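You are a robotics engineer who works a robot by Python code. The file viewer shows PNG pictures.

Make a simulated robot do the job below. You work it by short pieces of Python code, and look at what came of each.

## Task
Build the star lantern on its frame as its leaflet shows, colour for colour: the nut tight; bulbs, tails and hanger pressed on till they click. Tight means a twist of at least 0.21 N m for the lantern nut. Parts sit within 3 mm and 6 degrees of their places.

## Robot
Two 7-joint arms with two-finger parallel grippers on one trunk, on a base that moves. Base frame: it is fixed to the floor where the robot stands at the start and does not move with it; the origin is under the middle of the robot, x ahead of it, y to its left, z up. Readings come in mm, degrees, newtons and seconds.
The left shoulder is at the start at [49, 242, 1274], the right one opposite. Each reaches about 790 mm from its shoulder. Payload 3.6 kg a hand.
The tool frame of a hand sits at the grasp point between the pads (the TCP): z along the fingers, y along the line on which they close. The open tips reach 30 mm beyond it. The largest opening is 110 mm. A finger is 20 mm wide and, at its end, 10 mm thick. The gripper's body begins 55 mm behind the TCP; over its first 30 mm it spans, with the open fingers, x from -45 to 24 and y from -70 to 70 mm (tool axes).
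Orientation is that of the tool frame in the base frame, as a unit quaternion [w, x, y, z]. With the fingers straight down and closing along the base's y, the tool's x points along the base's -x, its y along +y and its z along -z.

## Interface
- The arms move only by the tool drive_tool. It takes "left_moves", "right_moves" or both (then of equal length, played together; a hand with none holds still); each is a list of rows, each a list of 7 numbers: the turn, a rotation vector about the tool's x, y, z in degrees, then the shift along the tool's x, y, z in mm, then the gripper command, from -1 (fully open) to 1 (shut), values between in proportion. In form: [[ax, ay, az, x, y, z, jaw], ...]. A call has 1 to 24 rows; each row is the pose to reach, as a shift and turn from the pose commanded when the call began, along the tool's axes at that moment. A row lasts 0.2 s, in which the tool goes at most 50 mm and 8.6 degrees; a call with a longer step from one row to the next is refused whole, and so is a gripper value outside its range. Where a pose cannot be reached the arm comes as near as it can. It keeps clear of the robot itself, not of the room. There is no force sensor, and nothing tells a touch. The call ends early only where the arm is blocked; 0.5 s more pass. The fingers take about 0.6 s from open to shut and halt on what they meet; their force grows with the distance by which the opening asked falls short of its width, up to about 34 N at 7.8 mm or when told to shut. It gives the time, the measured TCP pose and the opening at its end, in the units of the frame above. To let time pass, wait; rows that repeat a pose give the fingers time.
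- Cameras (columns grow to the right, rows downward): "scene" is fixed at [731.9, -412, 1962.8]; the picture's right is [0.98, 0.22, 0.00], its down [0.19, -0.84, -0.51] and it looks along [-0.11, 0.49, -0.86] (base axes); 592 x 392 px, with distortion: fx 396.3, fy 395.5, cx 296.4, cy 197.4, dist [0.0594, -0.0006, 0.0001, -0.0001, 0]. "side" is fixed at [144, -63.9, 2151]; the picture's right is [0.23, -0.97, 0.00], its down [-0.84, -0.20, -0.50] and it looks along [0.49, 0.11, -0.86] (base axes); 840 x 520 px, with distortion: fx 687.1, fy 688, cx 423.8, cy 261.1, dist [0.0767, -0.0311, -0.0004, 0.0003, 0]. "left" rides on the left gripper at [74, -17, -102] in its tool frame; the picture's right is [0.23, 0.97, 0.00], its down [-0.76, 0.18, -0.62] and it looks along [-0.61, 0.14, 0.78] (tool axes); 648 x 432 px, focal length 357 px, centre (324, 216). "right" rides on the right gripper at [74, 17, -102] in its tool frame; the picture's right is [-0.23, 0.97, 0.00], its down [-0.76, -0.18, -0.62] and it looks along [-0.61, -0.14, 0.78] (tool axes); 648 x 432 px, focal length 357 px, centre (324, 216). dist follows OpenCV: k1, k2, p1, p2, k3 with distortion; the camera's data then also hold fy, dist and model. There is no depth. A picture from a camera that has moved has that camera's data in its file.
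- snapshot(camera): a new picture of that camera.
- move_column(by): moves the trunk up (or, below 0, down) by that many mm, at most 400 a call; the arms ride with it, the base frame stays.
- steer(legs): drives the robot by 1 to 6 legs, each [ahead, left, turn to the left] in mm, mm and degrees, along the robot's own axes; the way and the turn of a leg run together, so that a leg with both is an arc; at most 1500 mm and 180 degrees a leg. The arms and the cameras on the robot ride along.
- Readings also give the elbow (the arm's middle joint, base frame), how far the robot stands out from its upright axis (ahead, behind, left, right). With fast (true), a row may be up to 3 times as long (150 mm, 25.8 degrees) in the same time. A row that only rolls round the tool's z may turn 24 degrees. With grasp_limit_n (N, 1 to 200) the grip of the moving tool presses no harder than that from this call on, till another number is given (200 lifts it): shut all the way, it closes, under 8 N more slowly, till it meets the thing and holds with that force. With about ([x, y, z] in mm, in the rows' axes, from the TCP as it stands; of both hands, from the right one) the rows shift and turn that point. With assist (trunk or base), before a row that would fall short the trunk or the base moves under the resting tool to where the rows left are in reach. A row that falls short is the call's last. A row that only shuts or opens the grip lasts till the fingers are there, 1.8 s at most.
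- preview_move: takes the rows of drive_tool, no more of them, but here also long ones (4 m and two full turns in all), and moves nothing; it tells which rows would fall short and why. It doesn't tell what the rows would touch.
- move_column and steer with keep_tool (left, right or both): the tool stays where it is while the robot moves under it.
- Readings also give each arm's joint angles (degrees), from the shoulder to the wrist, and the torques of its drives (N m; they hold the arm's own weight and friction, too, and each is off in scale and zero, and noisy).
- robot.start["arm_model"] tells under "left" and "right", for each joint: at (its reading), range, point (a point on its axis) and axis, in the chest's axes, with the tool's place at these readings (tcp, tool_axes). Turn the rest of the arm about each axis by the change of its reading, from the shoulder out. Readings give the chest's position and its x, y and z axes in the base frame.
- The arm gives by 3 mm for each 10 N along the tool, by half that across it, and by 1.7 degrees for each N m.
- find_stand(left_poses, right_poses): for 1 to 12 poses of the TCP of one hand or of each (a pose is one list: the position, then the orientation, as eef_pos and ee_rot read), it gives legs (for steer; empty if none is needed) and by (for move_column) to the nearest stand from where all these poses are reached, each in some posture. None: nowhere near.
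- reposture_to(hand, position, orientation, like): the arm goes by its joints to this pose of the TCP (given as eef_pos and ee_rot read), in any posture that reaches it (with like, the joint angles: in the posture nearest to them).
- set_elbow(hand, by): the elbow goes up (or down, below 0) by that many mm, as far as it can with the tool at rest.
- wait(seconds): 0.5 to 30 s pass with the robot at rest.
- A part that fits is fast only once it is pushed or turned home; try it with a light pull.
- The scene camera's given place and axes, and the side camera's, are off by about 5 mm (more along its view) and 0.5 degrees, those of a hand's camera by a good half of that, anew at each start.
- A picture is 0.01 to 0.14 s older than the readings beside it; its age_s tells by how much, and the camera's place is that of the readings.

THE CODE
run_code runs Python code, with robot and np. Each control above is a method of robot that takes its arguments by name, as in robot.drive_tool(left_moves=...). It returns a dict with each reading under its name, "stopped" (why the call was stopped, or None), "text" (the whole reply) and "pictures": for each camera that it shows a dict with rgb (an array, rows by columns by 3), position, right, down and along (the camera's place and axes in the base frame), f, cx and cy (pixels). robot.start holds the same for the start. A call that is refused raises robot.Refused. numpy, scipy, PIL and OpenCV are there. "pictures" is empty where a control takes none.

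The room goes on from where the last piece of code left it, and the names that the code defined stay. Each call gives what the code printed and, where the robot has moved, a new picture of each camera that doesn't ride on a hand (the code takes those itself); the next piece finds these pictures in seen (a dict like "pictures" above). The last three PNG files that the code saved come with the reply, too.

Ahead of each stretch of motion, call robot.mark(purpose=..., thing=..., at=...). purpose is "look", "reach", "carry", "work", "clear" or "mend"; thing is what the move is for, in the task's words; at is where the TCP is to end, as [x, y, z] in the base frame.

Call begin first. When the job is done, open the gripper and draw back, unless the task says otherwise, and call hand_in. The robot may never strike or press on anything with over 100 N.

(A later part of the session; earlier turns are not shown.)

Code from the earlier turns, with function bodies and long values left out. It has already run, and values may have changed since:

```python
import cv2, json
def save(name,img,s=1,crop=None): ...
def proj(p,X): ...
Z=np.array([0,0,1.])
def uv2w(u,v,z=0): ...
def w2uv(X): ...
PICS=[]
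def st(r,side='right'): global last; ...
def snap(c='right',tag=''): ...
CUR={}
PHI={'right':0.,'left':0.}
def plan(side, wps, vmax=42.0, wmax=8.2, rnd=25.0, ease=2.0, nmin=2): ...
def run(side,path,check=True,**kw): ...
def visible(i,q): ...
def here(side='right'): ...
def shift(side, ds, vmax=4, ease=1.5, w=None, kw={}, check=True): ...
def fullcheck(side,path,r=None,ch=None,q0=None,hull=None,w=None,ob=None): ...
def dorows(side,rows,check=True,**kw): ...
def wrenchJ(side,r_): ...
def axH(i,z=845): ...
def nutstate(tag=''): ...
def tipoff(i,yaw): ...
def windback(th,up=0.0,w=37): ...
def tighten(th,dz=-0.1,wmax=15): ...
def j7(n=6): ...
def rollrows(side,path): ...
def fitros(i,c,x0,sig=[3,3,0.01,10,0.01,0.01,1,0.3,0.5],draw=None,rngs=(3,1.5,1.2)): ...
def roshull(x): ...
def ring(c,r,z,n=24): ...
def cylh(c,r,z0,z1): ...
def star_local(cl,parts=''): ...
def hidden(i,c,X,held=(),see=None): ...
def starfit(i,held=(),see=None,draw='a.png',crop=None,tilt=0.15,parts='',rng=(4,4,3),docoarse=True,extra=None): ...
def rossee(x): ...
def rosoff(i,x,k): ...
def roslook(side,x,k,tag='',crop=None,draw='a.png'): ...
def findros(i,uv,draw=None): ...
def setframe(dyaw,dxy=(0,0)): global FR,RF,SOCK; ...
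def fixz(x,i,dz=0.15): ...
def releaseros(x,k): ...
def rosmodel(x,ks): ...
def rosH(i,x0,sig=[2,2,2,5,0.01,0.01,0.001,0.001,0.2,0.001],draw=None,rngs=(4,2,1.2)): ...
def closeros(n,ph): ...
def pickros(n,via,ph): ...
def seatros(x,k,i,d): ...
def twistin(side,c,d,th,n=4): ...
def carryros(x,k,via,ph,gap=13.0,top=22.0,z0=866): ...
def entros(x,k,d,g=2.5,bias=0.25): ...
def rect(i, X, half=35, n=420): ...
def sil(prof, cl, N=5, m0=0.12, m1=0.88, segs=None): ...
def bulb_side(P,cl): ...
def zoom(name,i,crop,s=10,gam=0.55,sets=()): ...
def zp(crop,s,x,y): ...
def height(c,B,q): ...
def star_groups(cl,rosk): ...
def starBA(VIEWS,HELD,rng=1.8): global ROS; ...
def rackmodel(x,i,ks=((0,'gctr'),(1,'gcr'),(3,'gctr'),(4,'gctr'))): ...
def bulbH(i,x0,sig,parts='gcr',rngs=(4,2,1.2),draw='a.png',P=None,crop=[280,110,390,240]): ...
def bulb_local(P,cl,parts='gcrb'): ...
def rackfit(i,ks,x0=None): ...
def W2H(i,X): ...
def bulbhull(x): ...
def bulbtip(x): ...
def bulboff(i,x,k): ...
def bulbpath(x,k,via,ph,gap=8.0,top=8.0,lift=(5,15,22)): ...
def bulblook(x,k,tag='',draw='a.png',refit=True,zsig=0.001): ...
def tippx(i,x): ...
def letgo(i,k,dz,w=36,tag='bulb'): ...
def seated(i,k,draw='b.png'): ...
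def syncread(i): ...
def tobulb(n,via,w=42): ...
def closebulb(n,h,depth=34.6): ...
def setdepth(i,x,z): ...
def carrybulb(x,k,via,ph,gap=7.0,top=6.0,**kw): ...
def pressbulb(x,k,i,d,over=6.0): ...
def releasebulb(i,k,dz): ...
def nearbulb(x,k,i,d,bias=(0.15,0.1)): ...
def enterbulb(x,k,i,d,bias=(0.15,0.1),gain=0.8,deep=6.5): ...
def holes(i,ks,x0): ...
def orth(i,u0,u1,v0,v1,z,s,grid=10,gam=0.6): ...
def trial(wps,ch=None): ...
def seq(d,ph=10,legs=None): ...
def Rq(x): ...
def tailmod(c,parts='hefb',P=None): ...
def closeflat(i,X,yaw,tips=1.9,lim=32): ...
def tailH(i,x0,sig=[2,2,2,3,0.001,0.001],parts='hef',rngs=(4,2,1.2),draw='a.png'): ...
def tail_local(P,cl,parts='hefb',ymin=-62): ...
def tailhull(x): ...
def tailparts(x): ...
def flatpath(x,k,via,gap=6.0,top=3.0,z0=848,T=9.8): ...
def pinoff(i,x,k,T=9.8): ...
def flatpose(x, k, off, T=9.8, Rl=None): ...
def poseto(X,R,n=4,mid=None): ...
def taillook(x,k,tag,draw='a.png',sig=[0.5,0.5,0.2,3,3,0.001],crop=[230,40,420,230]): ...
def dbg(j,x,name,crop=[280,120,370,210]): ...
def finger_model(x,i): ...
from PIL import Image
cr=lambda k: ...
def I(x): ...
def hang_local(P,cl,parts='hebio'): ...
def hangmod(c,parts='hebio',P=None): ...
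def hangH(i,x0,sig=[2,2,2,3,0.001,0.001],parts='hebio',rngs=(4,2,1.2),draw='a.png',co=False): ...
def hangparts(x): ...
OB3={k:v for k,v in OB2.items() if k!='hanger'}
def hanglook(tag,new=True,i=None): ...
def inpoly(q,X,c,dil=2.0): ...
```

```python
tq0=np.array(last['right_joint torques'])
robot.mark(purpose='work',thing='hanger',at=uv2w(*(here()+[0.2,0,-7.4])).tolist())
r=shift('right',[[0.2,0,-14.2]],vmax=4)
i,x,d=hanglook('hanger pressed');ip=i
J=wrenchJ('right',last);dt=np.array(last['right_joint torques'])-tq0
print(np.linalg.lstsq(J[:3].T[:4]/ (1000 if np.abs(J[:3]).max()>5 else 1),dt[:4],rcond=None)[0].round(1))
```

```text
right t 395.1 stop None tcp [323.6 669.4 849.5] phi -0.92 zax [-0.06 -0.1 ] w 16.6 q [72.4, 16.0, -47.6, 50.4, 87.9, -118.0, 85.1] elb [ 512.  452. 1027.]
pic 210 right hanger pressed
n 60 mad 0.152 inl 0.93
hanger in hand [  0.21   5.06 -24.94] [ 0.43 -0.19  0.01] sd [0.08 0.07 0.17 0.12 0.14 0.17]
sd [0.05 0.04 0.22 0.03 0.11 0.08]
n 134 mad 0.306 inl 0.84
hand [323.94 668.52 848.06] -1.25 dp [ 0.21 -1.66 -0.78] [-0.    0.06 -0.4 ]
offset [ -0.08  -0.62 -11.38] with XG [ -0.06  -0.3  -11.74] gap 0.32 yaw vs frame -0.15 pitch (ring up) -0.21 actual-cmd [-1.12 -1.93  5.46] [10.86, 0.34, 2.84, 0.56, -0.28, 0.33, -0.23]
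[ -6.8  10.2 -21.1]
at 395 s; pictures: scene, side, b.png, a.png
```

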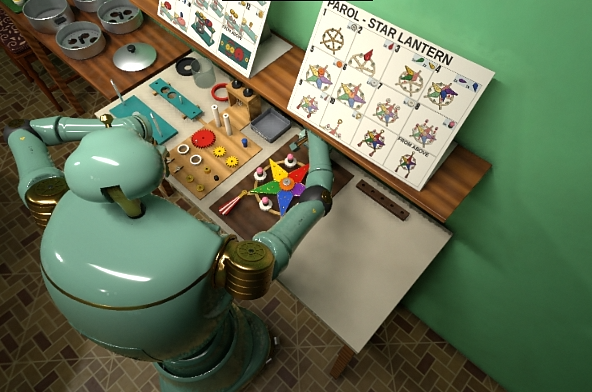

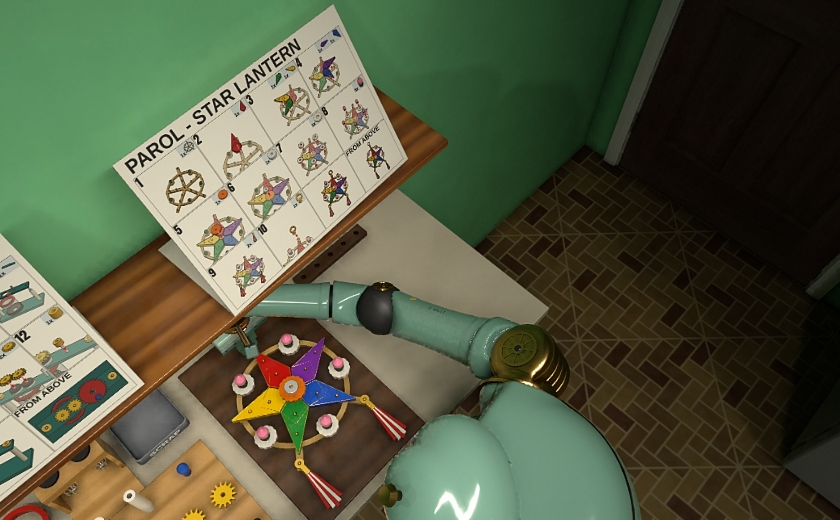

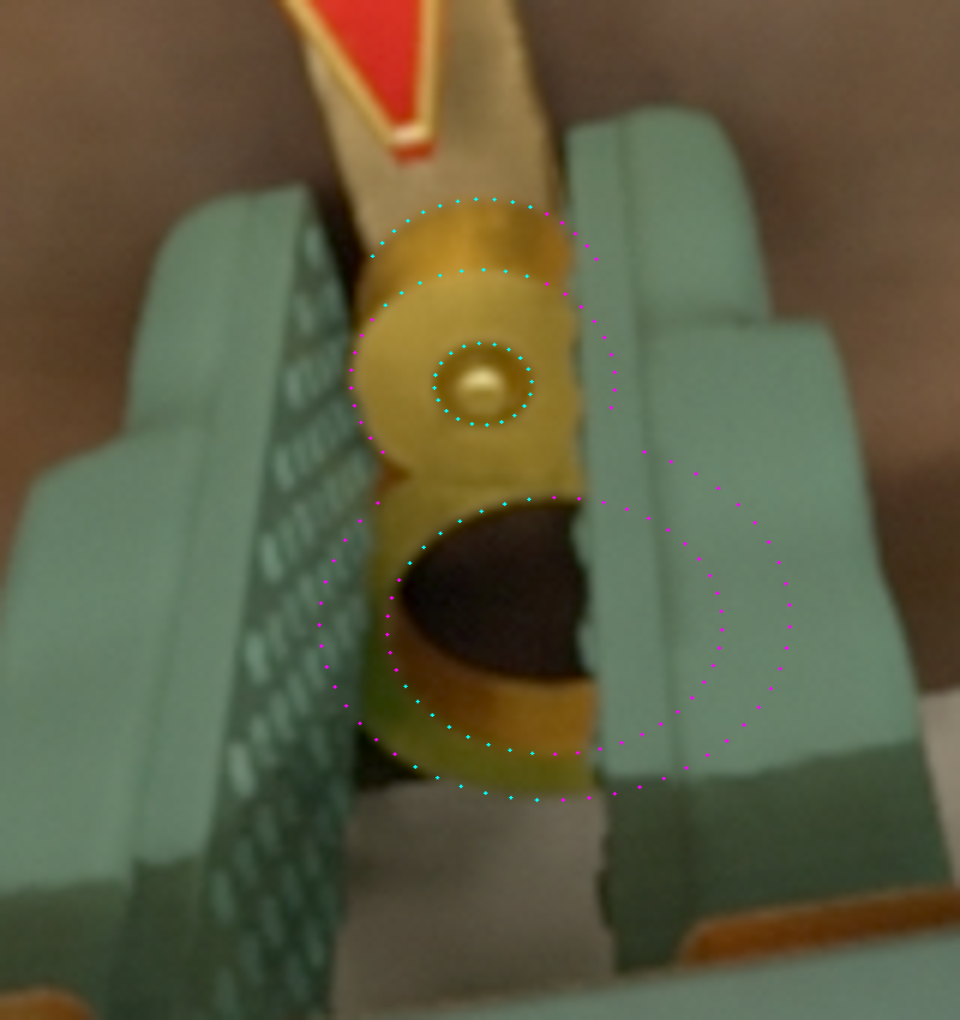

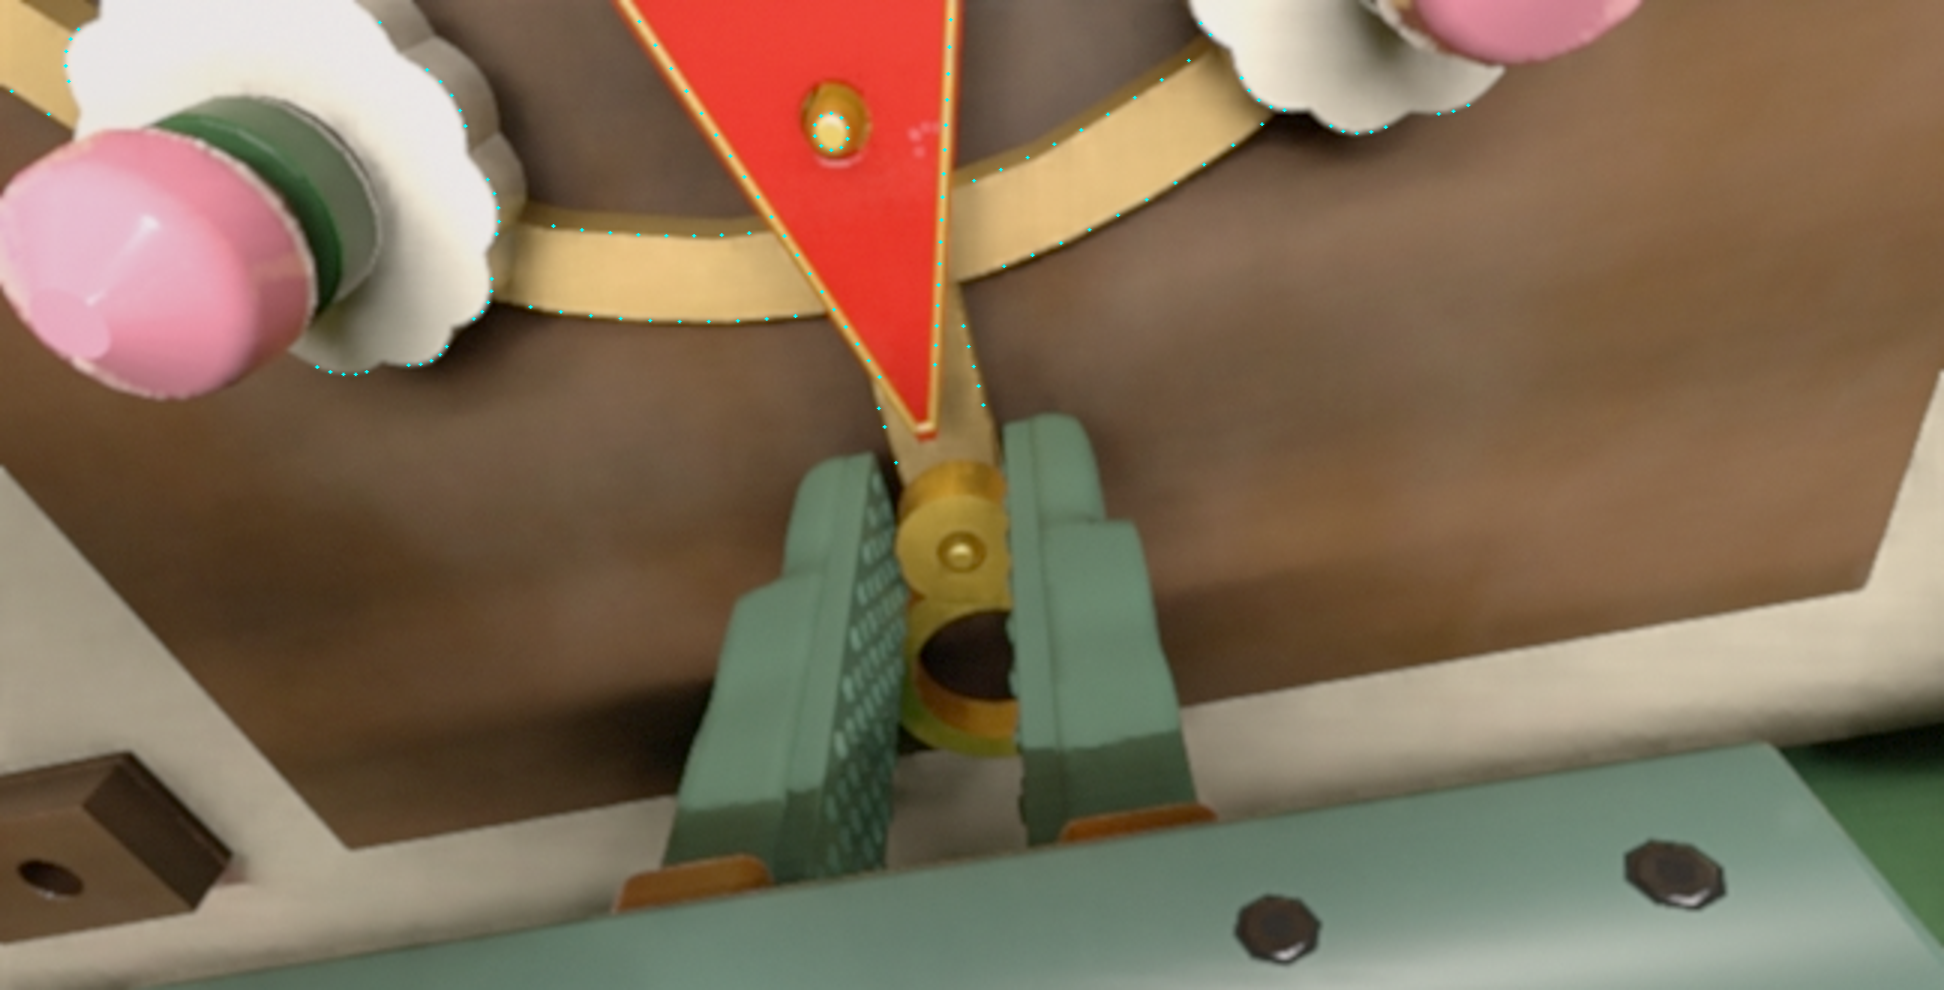

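```python
robot.mark(purpose='work',thing='hanger',at=uv2w(*(here()+[0,0,10.5])).tolist())
r=shift('right',[[0,0,10.5]],vmax=4)
i,x,d=hanglook('hanger pulled')
cr=lambda k:np.array(Image.fromarray(PICS[k]['rgb'][135:205,290:350]).resize((480,560),Image.BICUBIC))
save('b.png',np.hstack([cr(ip),cr(i)]))
```

```text
right t 396.4 stop None tcp [323.6 671.  849.9] phi -0.77 zax [ 0.08 -0.31] w 16.6 q [72.5, 16.1, -47.4, 50.9, 88.6, -119.1, 85.9] elb [ 513.  449. 1028.]
pic 211 right hanger pulled
n 60 mad 0.286 inl 0.97
hanger in hand [  0.25   5.06 -24.97] [0.31 0.18 0.09] sd [0.15 0.15 0.33 0.3  0.27 0.32]
sd [0.05 0.04 0.24 0.03 0.12 0.08]
n 135 mad 0.284 inl 0.89
hand [323.9  668.87 848.17] -1.24 dp [ 0.06 -1.9  -1.53] [-0.38  0.   -0.48]
offset [ -0.04  -0.59 -11.35] with XG [ -0.03  -0.34 -11.68] gap 0.35 yaw vs frame -0.26 pitch (ring up) -0.47 actual-cmd [-1.17 -1.58 -4.93] [20.43, 0.8, 5.8, 3.7, -0.31, -0.07, -0.24]
at 396 s; pictures: scene, side, a.png, b.png
```

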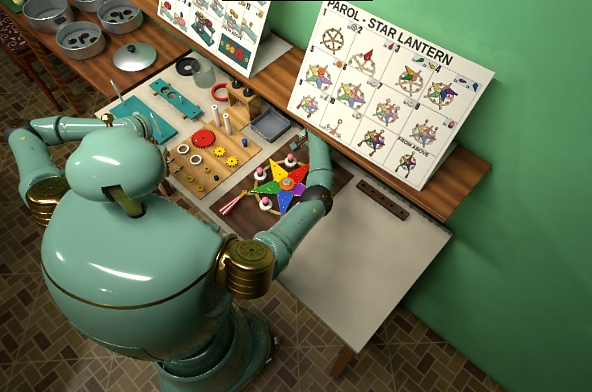

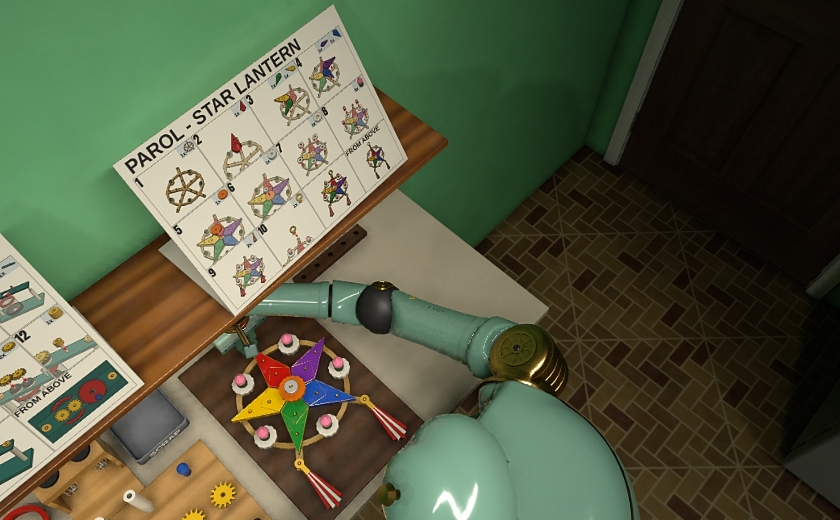

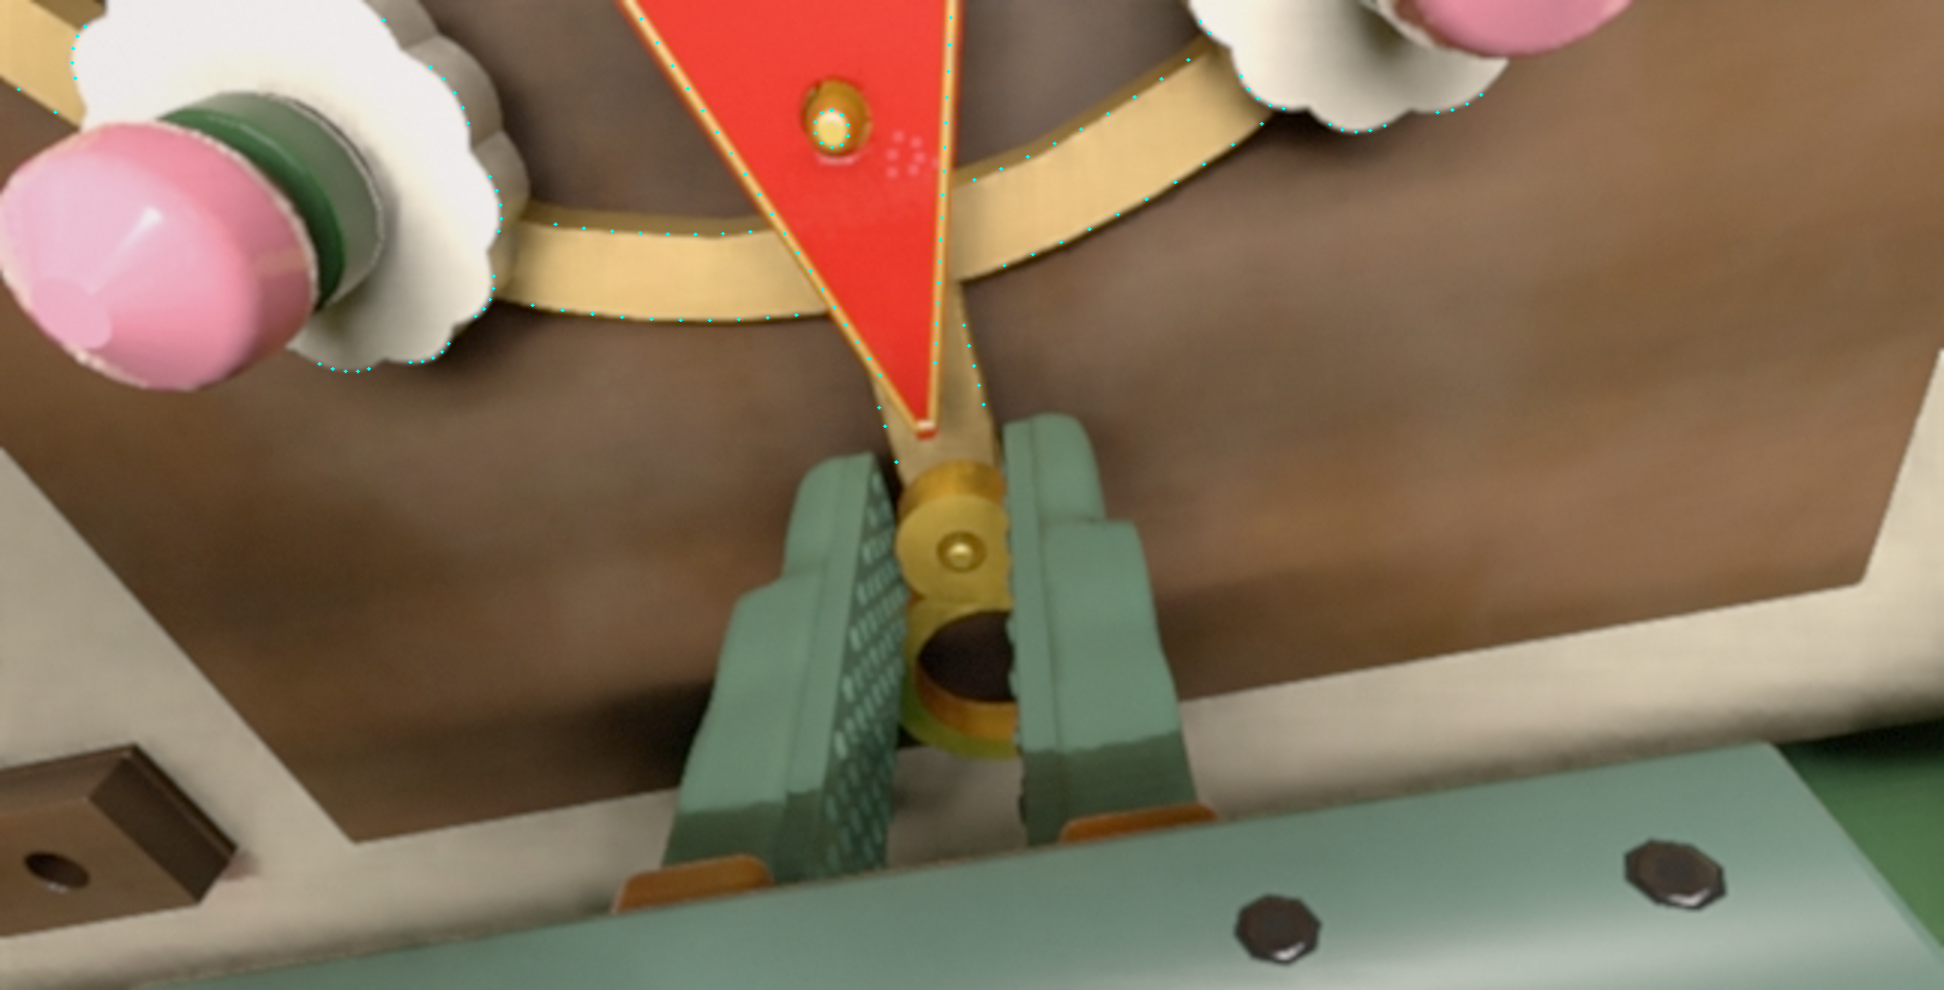

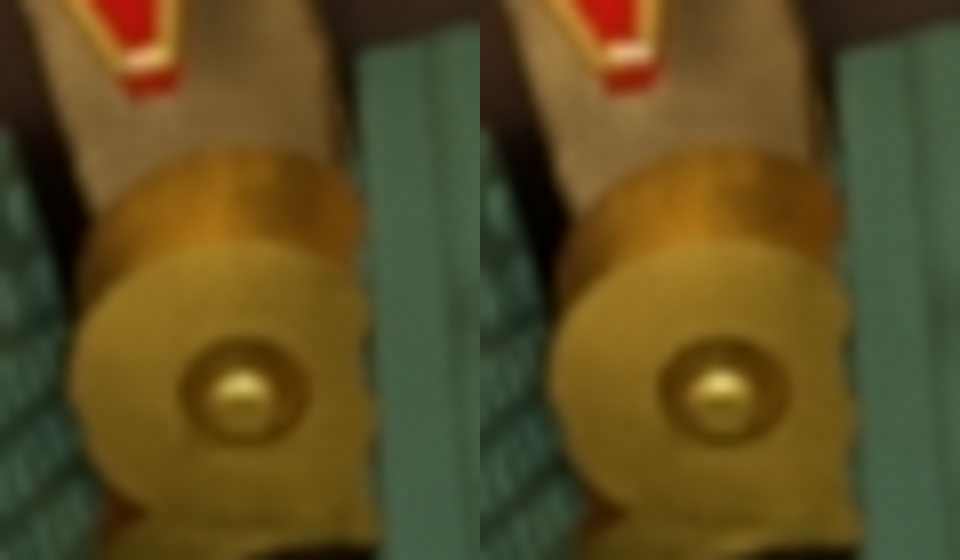

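```python
r=shift('right',[[0,0,2.5]],vmax=4)
i,x,d=hanglook('hanger pulled 2')
save('b.png',np.hstack([cr(ip),cr(i)]))
```

```text
right t 397.2 stop None tcp [323.9 669.9 852.5] phi -0.77 zax [-0.02 -0.26] w 16.6 q [72.5, 16.4, -47.4, 51.7, 89.1, -119.7, 86.5] elb [ 515.  453. 1031.]
pic 212 right hanger pulled 2
n 60 mad 0.287 inl 0.98
hanger in hand [  0.25   4.99 -24.92] [0.41 0.61 0.05] sd [0.15 0.14 0.33 0.3  0.27 0.32]
sd [0.05 0.04 0.27 0.03 0.13 0.09]
n 137 mad 0.264 inl 0.87
hand [323.94 669.21 848.1 ] -1.17 dp [-0.46 -1.63 -4.16] [-1.14  0.04 -0.37]
offset [ -0.03  -0.65 -11.44] with XG [ -0.03  -0.42 -11.82] gap 0.26 yaw vs frame -0.09 pitch (ring up) -0.73 actual-cmd [-1.12 -1.24 -7.5 ] [20.01, 1.39, 5.79, 3.97, -0.18, -0.06, -0.25]
at 397 s; pictures: scene, side, a.png, b.png
```

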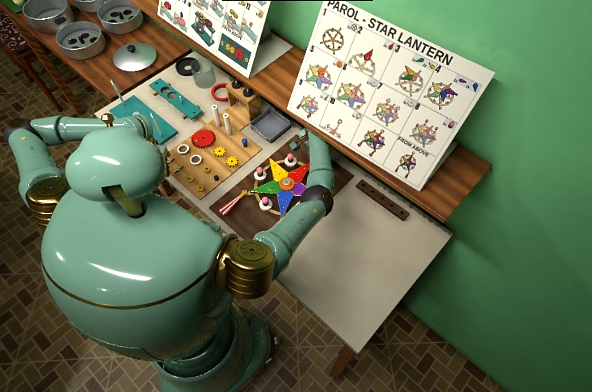

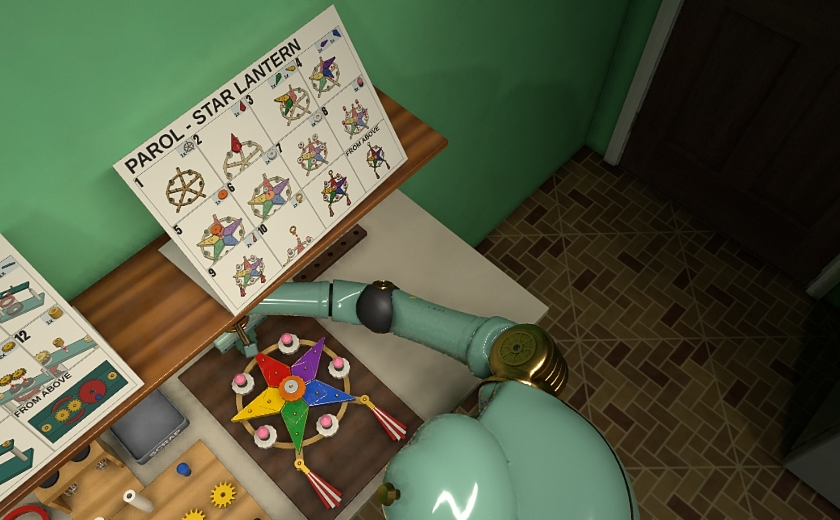

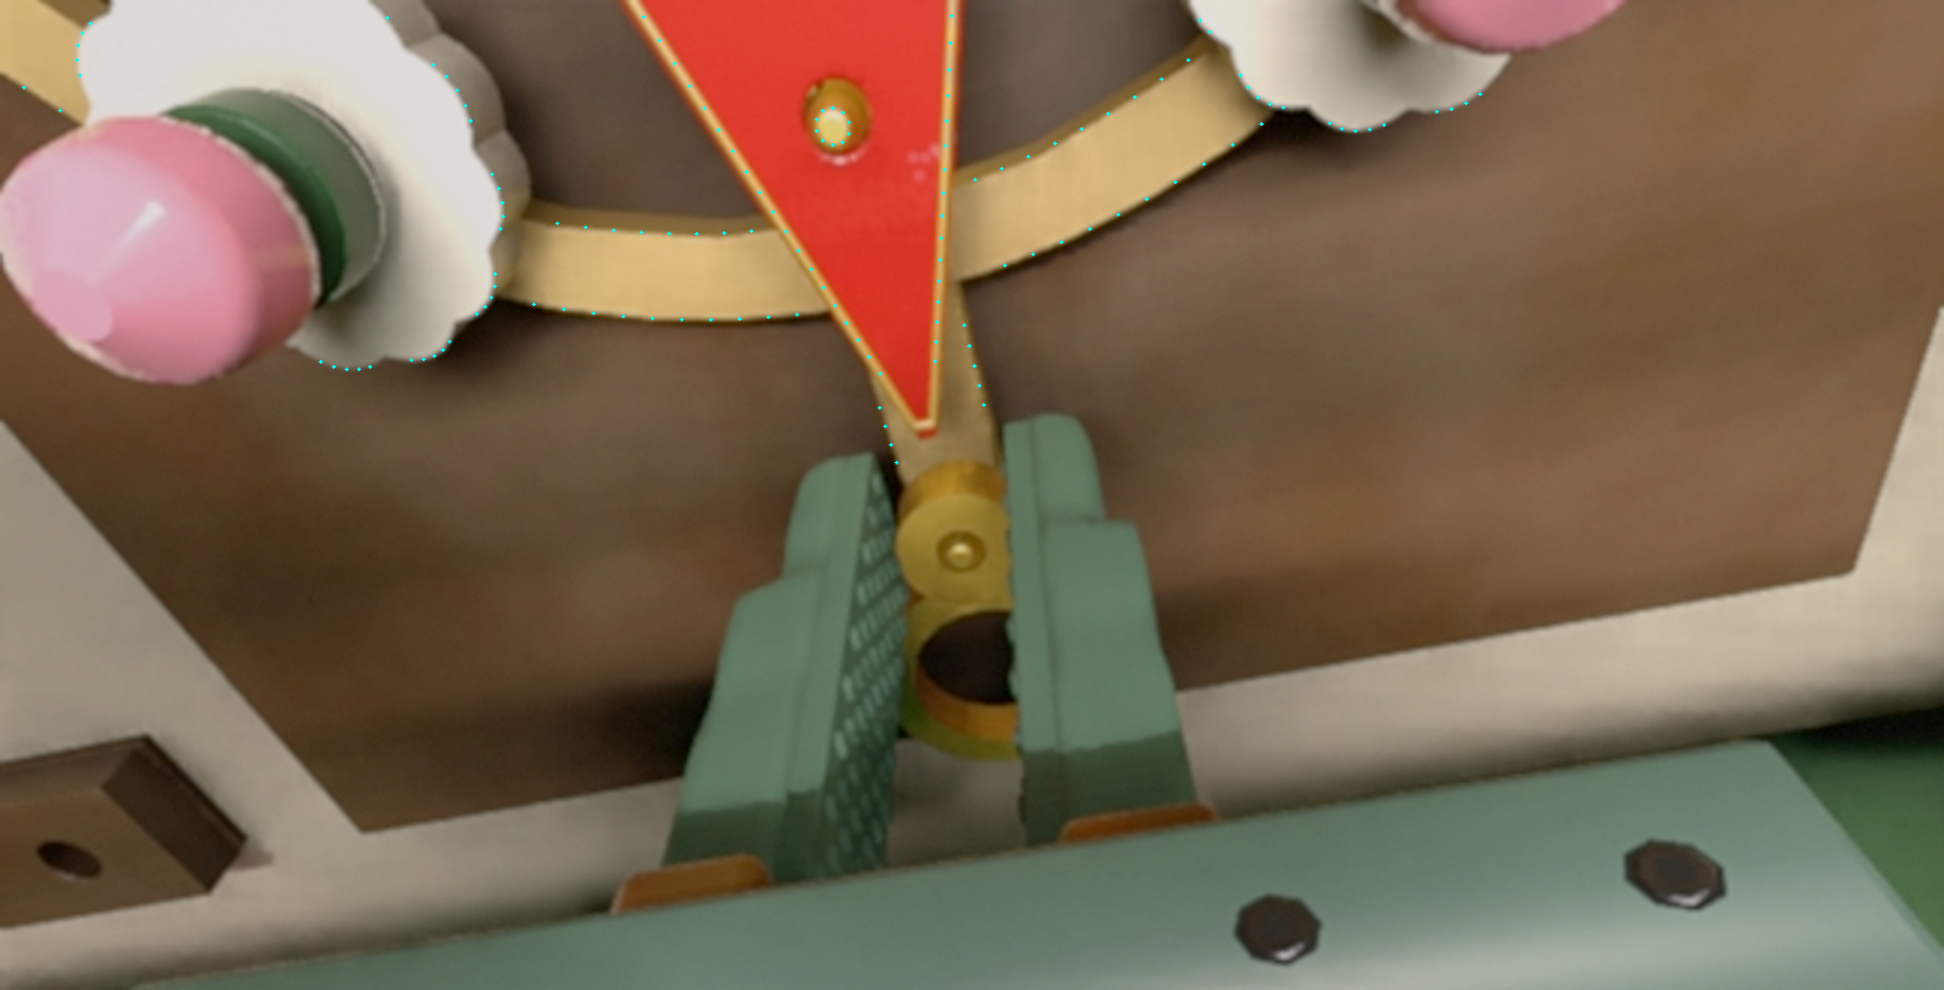

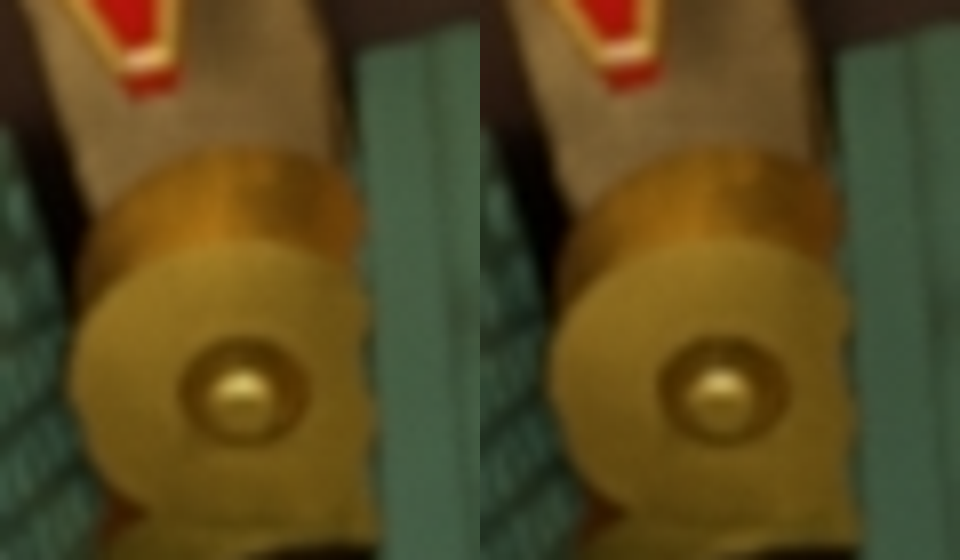

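```python
robot.mark(purpose='clear',thing='hanger',at=uv2w(*(here()+[0,0,-5.8])).tolist())
R0=CUR['right'][1];dd=R0.T@(-5.8*Z)
r=dorows('right',[[0,0,0,*(dd*0.6),1.0],[0,0,0,*dd,1.0],[0,0,0,*dd,1.0],[0,0,0,*dd,1-27/55]])
i,x,d=hanglook('hanger released')
c=here()
path=plan('right',[(c[0],c[1],871,PHI['right'],27),(440,668,868,0,36),(560,630,868,0,45),(620,480,872,0,50)],rnd=12,vmax=40,ease=4)
o,cl,mg=fullcheck('right',path,ob=OB3)
print([w2uv(a[0]).round().tolist() for a in path])
```

```text
right t 398.3 stop None tcp [324.2 670.7 848.5] phi -0.67 zax [-0.31 -0.08] w 26.8 q [72.0, 16.5, -47.3, 51.5, 88.4, -118.5, 85.6] elb [ 513.  451. 1027.]
pic 213 right hanger released
n 110 mad 0.25 inl 0.96
hanger in hand [ -0.04   5.42 -24.82] [ 0.01 -0.35 -0.2 ] sd [0.12 0.12 0.27 0.14 0.18 0.26]
sd [0.05 0.04 0.21 0.03 0.1  0.08]
n 140 mad 0.299 inl 0.86
hand [324.41 668.33 847.82] -1.08 dp [-0.49 -2.01 -0.43] [-0.01 -0.02 -0.39]
offset [  0.03  -0.53 -11.52] with XG [  0.27  -0.56 -11.99] gap 0.18 yaw vs frame -0.4 pitch (ring up) -0.48 actual-cmd [-0.66 -2.12 -1.98] [18.16, 1.45, 5.13, 3.92, -0.19, 0.02, -0.18]
shelf clearance wrist/forearm/elbow [17. 32. 86.] joint margins [ 84.  40. 100.  20.  55.  37.  82.] elbow z min 1015 end [ 18.  92. -28. 124. 105. -86.  83.] [ 835.  311. 1155.]
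rows 15 [('tpin0', 9.9, 'hand', 0), ('sock4', 36.4, 'hand', 4), ('pin0_89', 41.4, 'hand', 1), ('sock0', 46.5, 'hand', 0), ('pin0_49', 80.4, 'hand', 2), ('nut', 88.8, 'hand', 0)]
[[325.0, 670.0, 855.0], [328.0, 670.0, 868.0], [351.0, 670.0, 870.0], [384.0, 669.0, 869.0], [422.0, 668.0, 868.0], [459.0, 662.0, 868.0], [495.0, 650.0, 868.0], [532.0, 639.0, 868.0], [564.0, 621.0, 868.0], [578.0, 586.0, 869.0], [592.0, 550.0, 870.0], [604.0, 520.0, 871.0], [613.0, 498.0, 872.0], [618.0, 484.0, 872.0], [620.0, 480.0, 872.0]]
at 398 s; pictures: scene, side, b.png, a.png
```

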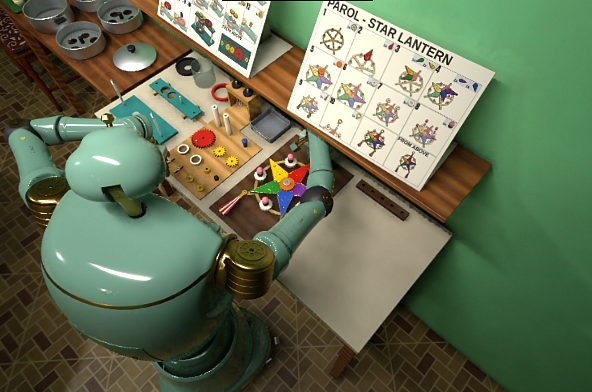

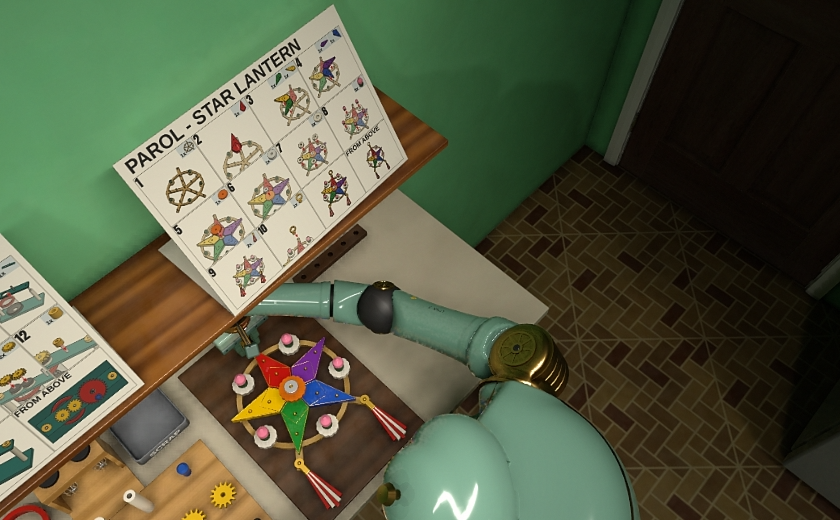

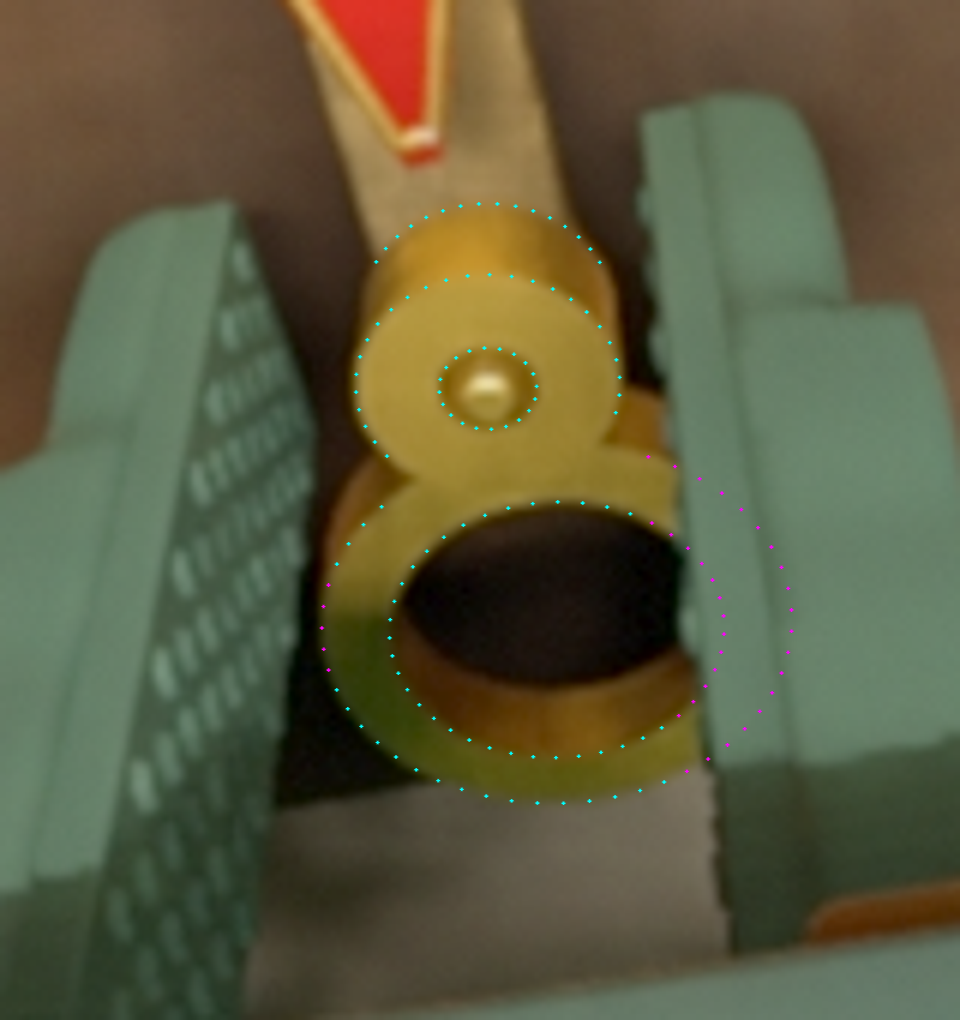

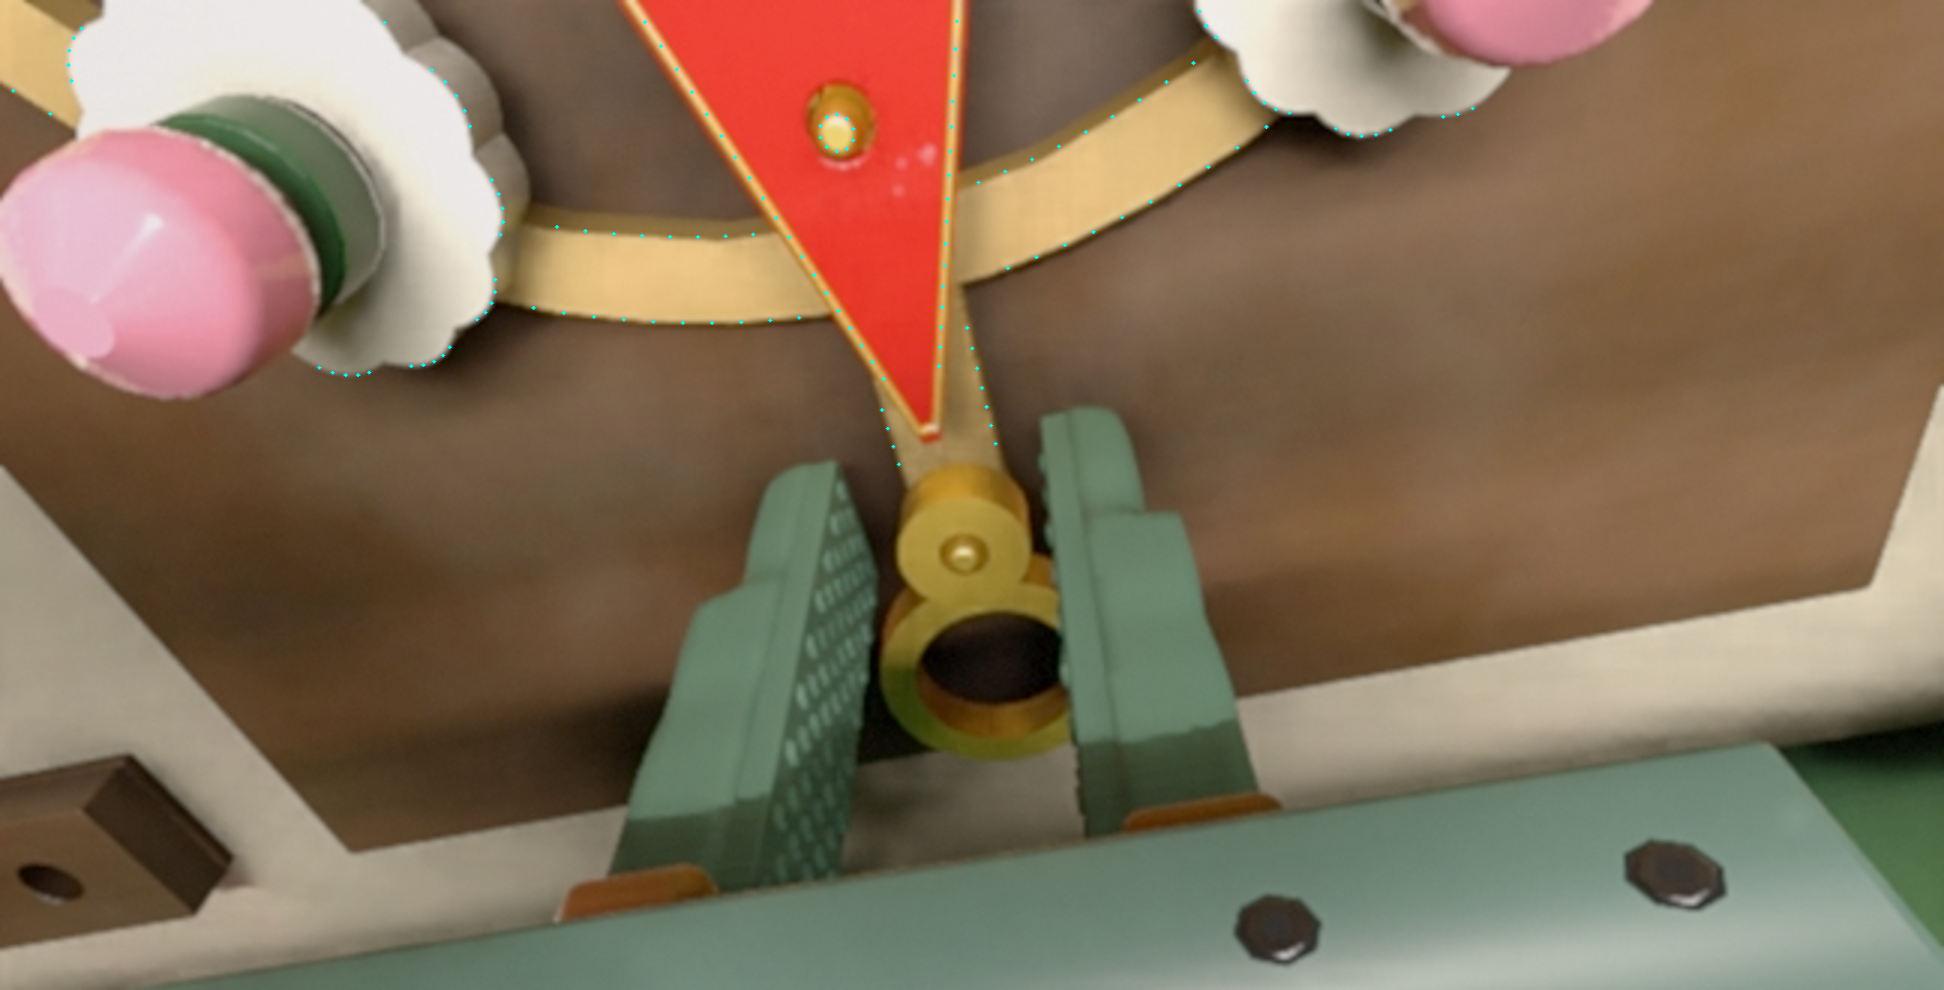

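```python
path=plan('right',[(c[0],c[1],871,PHI['right'],27),(440,668,868,0,36),(560,630,868,0,45),(620,490,872,0,50)],rnd=8,vmax=38,ease=6)
o,cl,mg=fullcheck('right',path,ob=OB3)
print([w2uv(a[0]).round().tolist() for a in path]);assert cl>8 and mg>10
robot.mark(purpose='clear',thing='hanger',at=path[-1][0].tolist())
r=run('right',path)
snap('side','final');i1=len(PICS)-1;snap('scene','final');i2=len(PICS)-1
I(orth(i1,150,500,280,740,820,2.5,grid=50)).save('a.png')
I(orth(i2,150,500,280,740,820,2.5,grid=50)).save('b.png')
save('c.png',PICS[i1]['rgb'],3,crop=[100,0,440,330])
```

```text
shelf clearance wrist/forearm/elbow [16. 31. 86.] joint margins [ 86.  40. 100.  22.  55.  37.  82.] elbow z min 1015 end [ 20.  89. -28. 122. 106. -89.  83.] [ 834.  313. 1142.]
rows 17 [('tpin0', 9.9, 'hand', 0), ('sock4', 36.1, 'hand', 6), ('pin0_89', 41.6, 'hand', 2), ('sock0', 46.5, 'hand', 1), ('pin0_49', 80.5, 'hand', 3), ('nut', 88.3, 'hand', 0)]
[[325.0, 670.0, 853.0], [325.0, 670.0, 862.0], [335.0, 670.0, 871.0], [357.0, 670.0, 870.0], [385.0, 669.0, 869.0], [419.0, 668.0, 869.0], [455.0, 663.0, 868.0], [491.0, 652.0, 868.0], [527.0, 641.0, 868.0], [561.0, 627.0, 868.0], [576.0, 593.0, 869.0], [589.0, 561.0, 870.0], [600.0, 536.0, 871.0], [609.0, 516.0, 871.0], [615.0, 501.0, 872.0], [619.0, 493.0, 872.0], [620.0, 490.0, 872.0]]
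right t 402.5 stop None tcp [620.3 493.4 870.1] phi 0.93 zax [0. 0.] w 49.7 q [17.4, 87.7, -24.7, 121.2, 105.9, -91.4, 82.1] elb [ 834.  311. 1132.]
pic 214 side final
pic 215 scene final
at 403 s; pictures: scene, side, a.png, b.png, c.png
```

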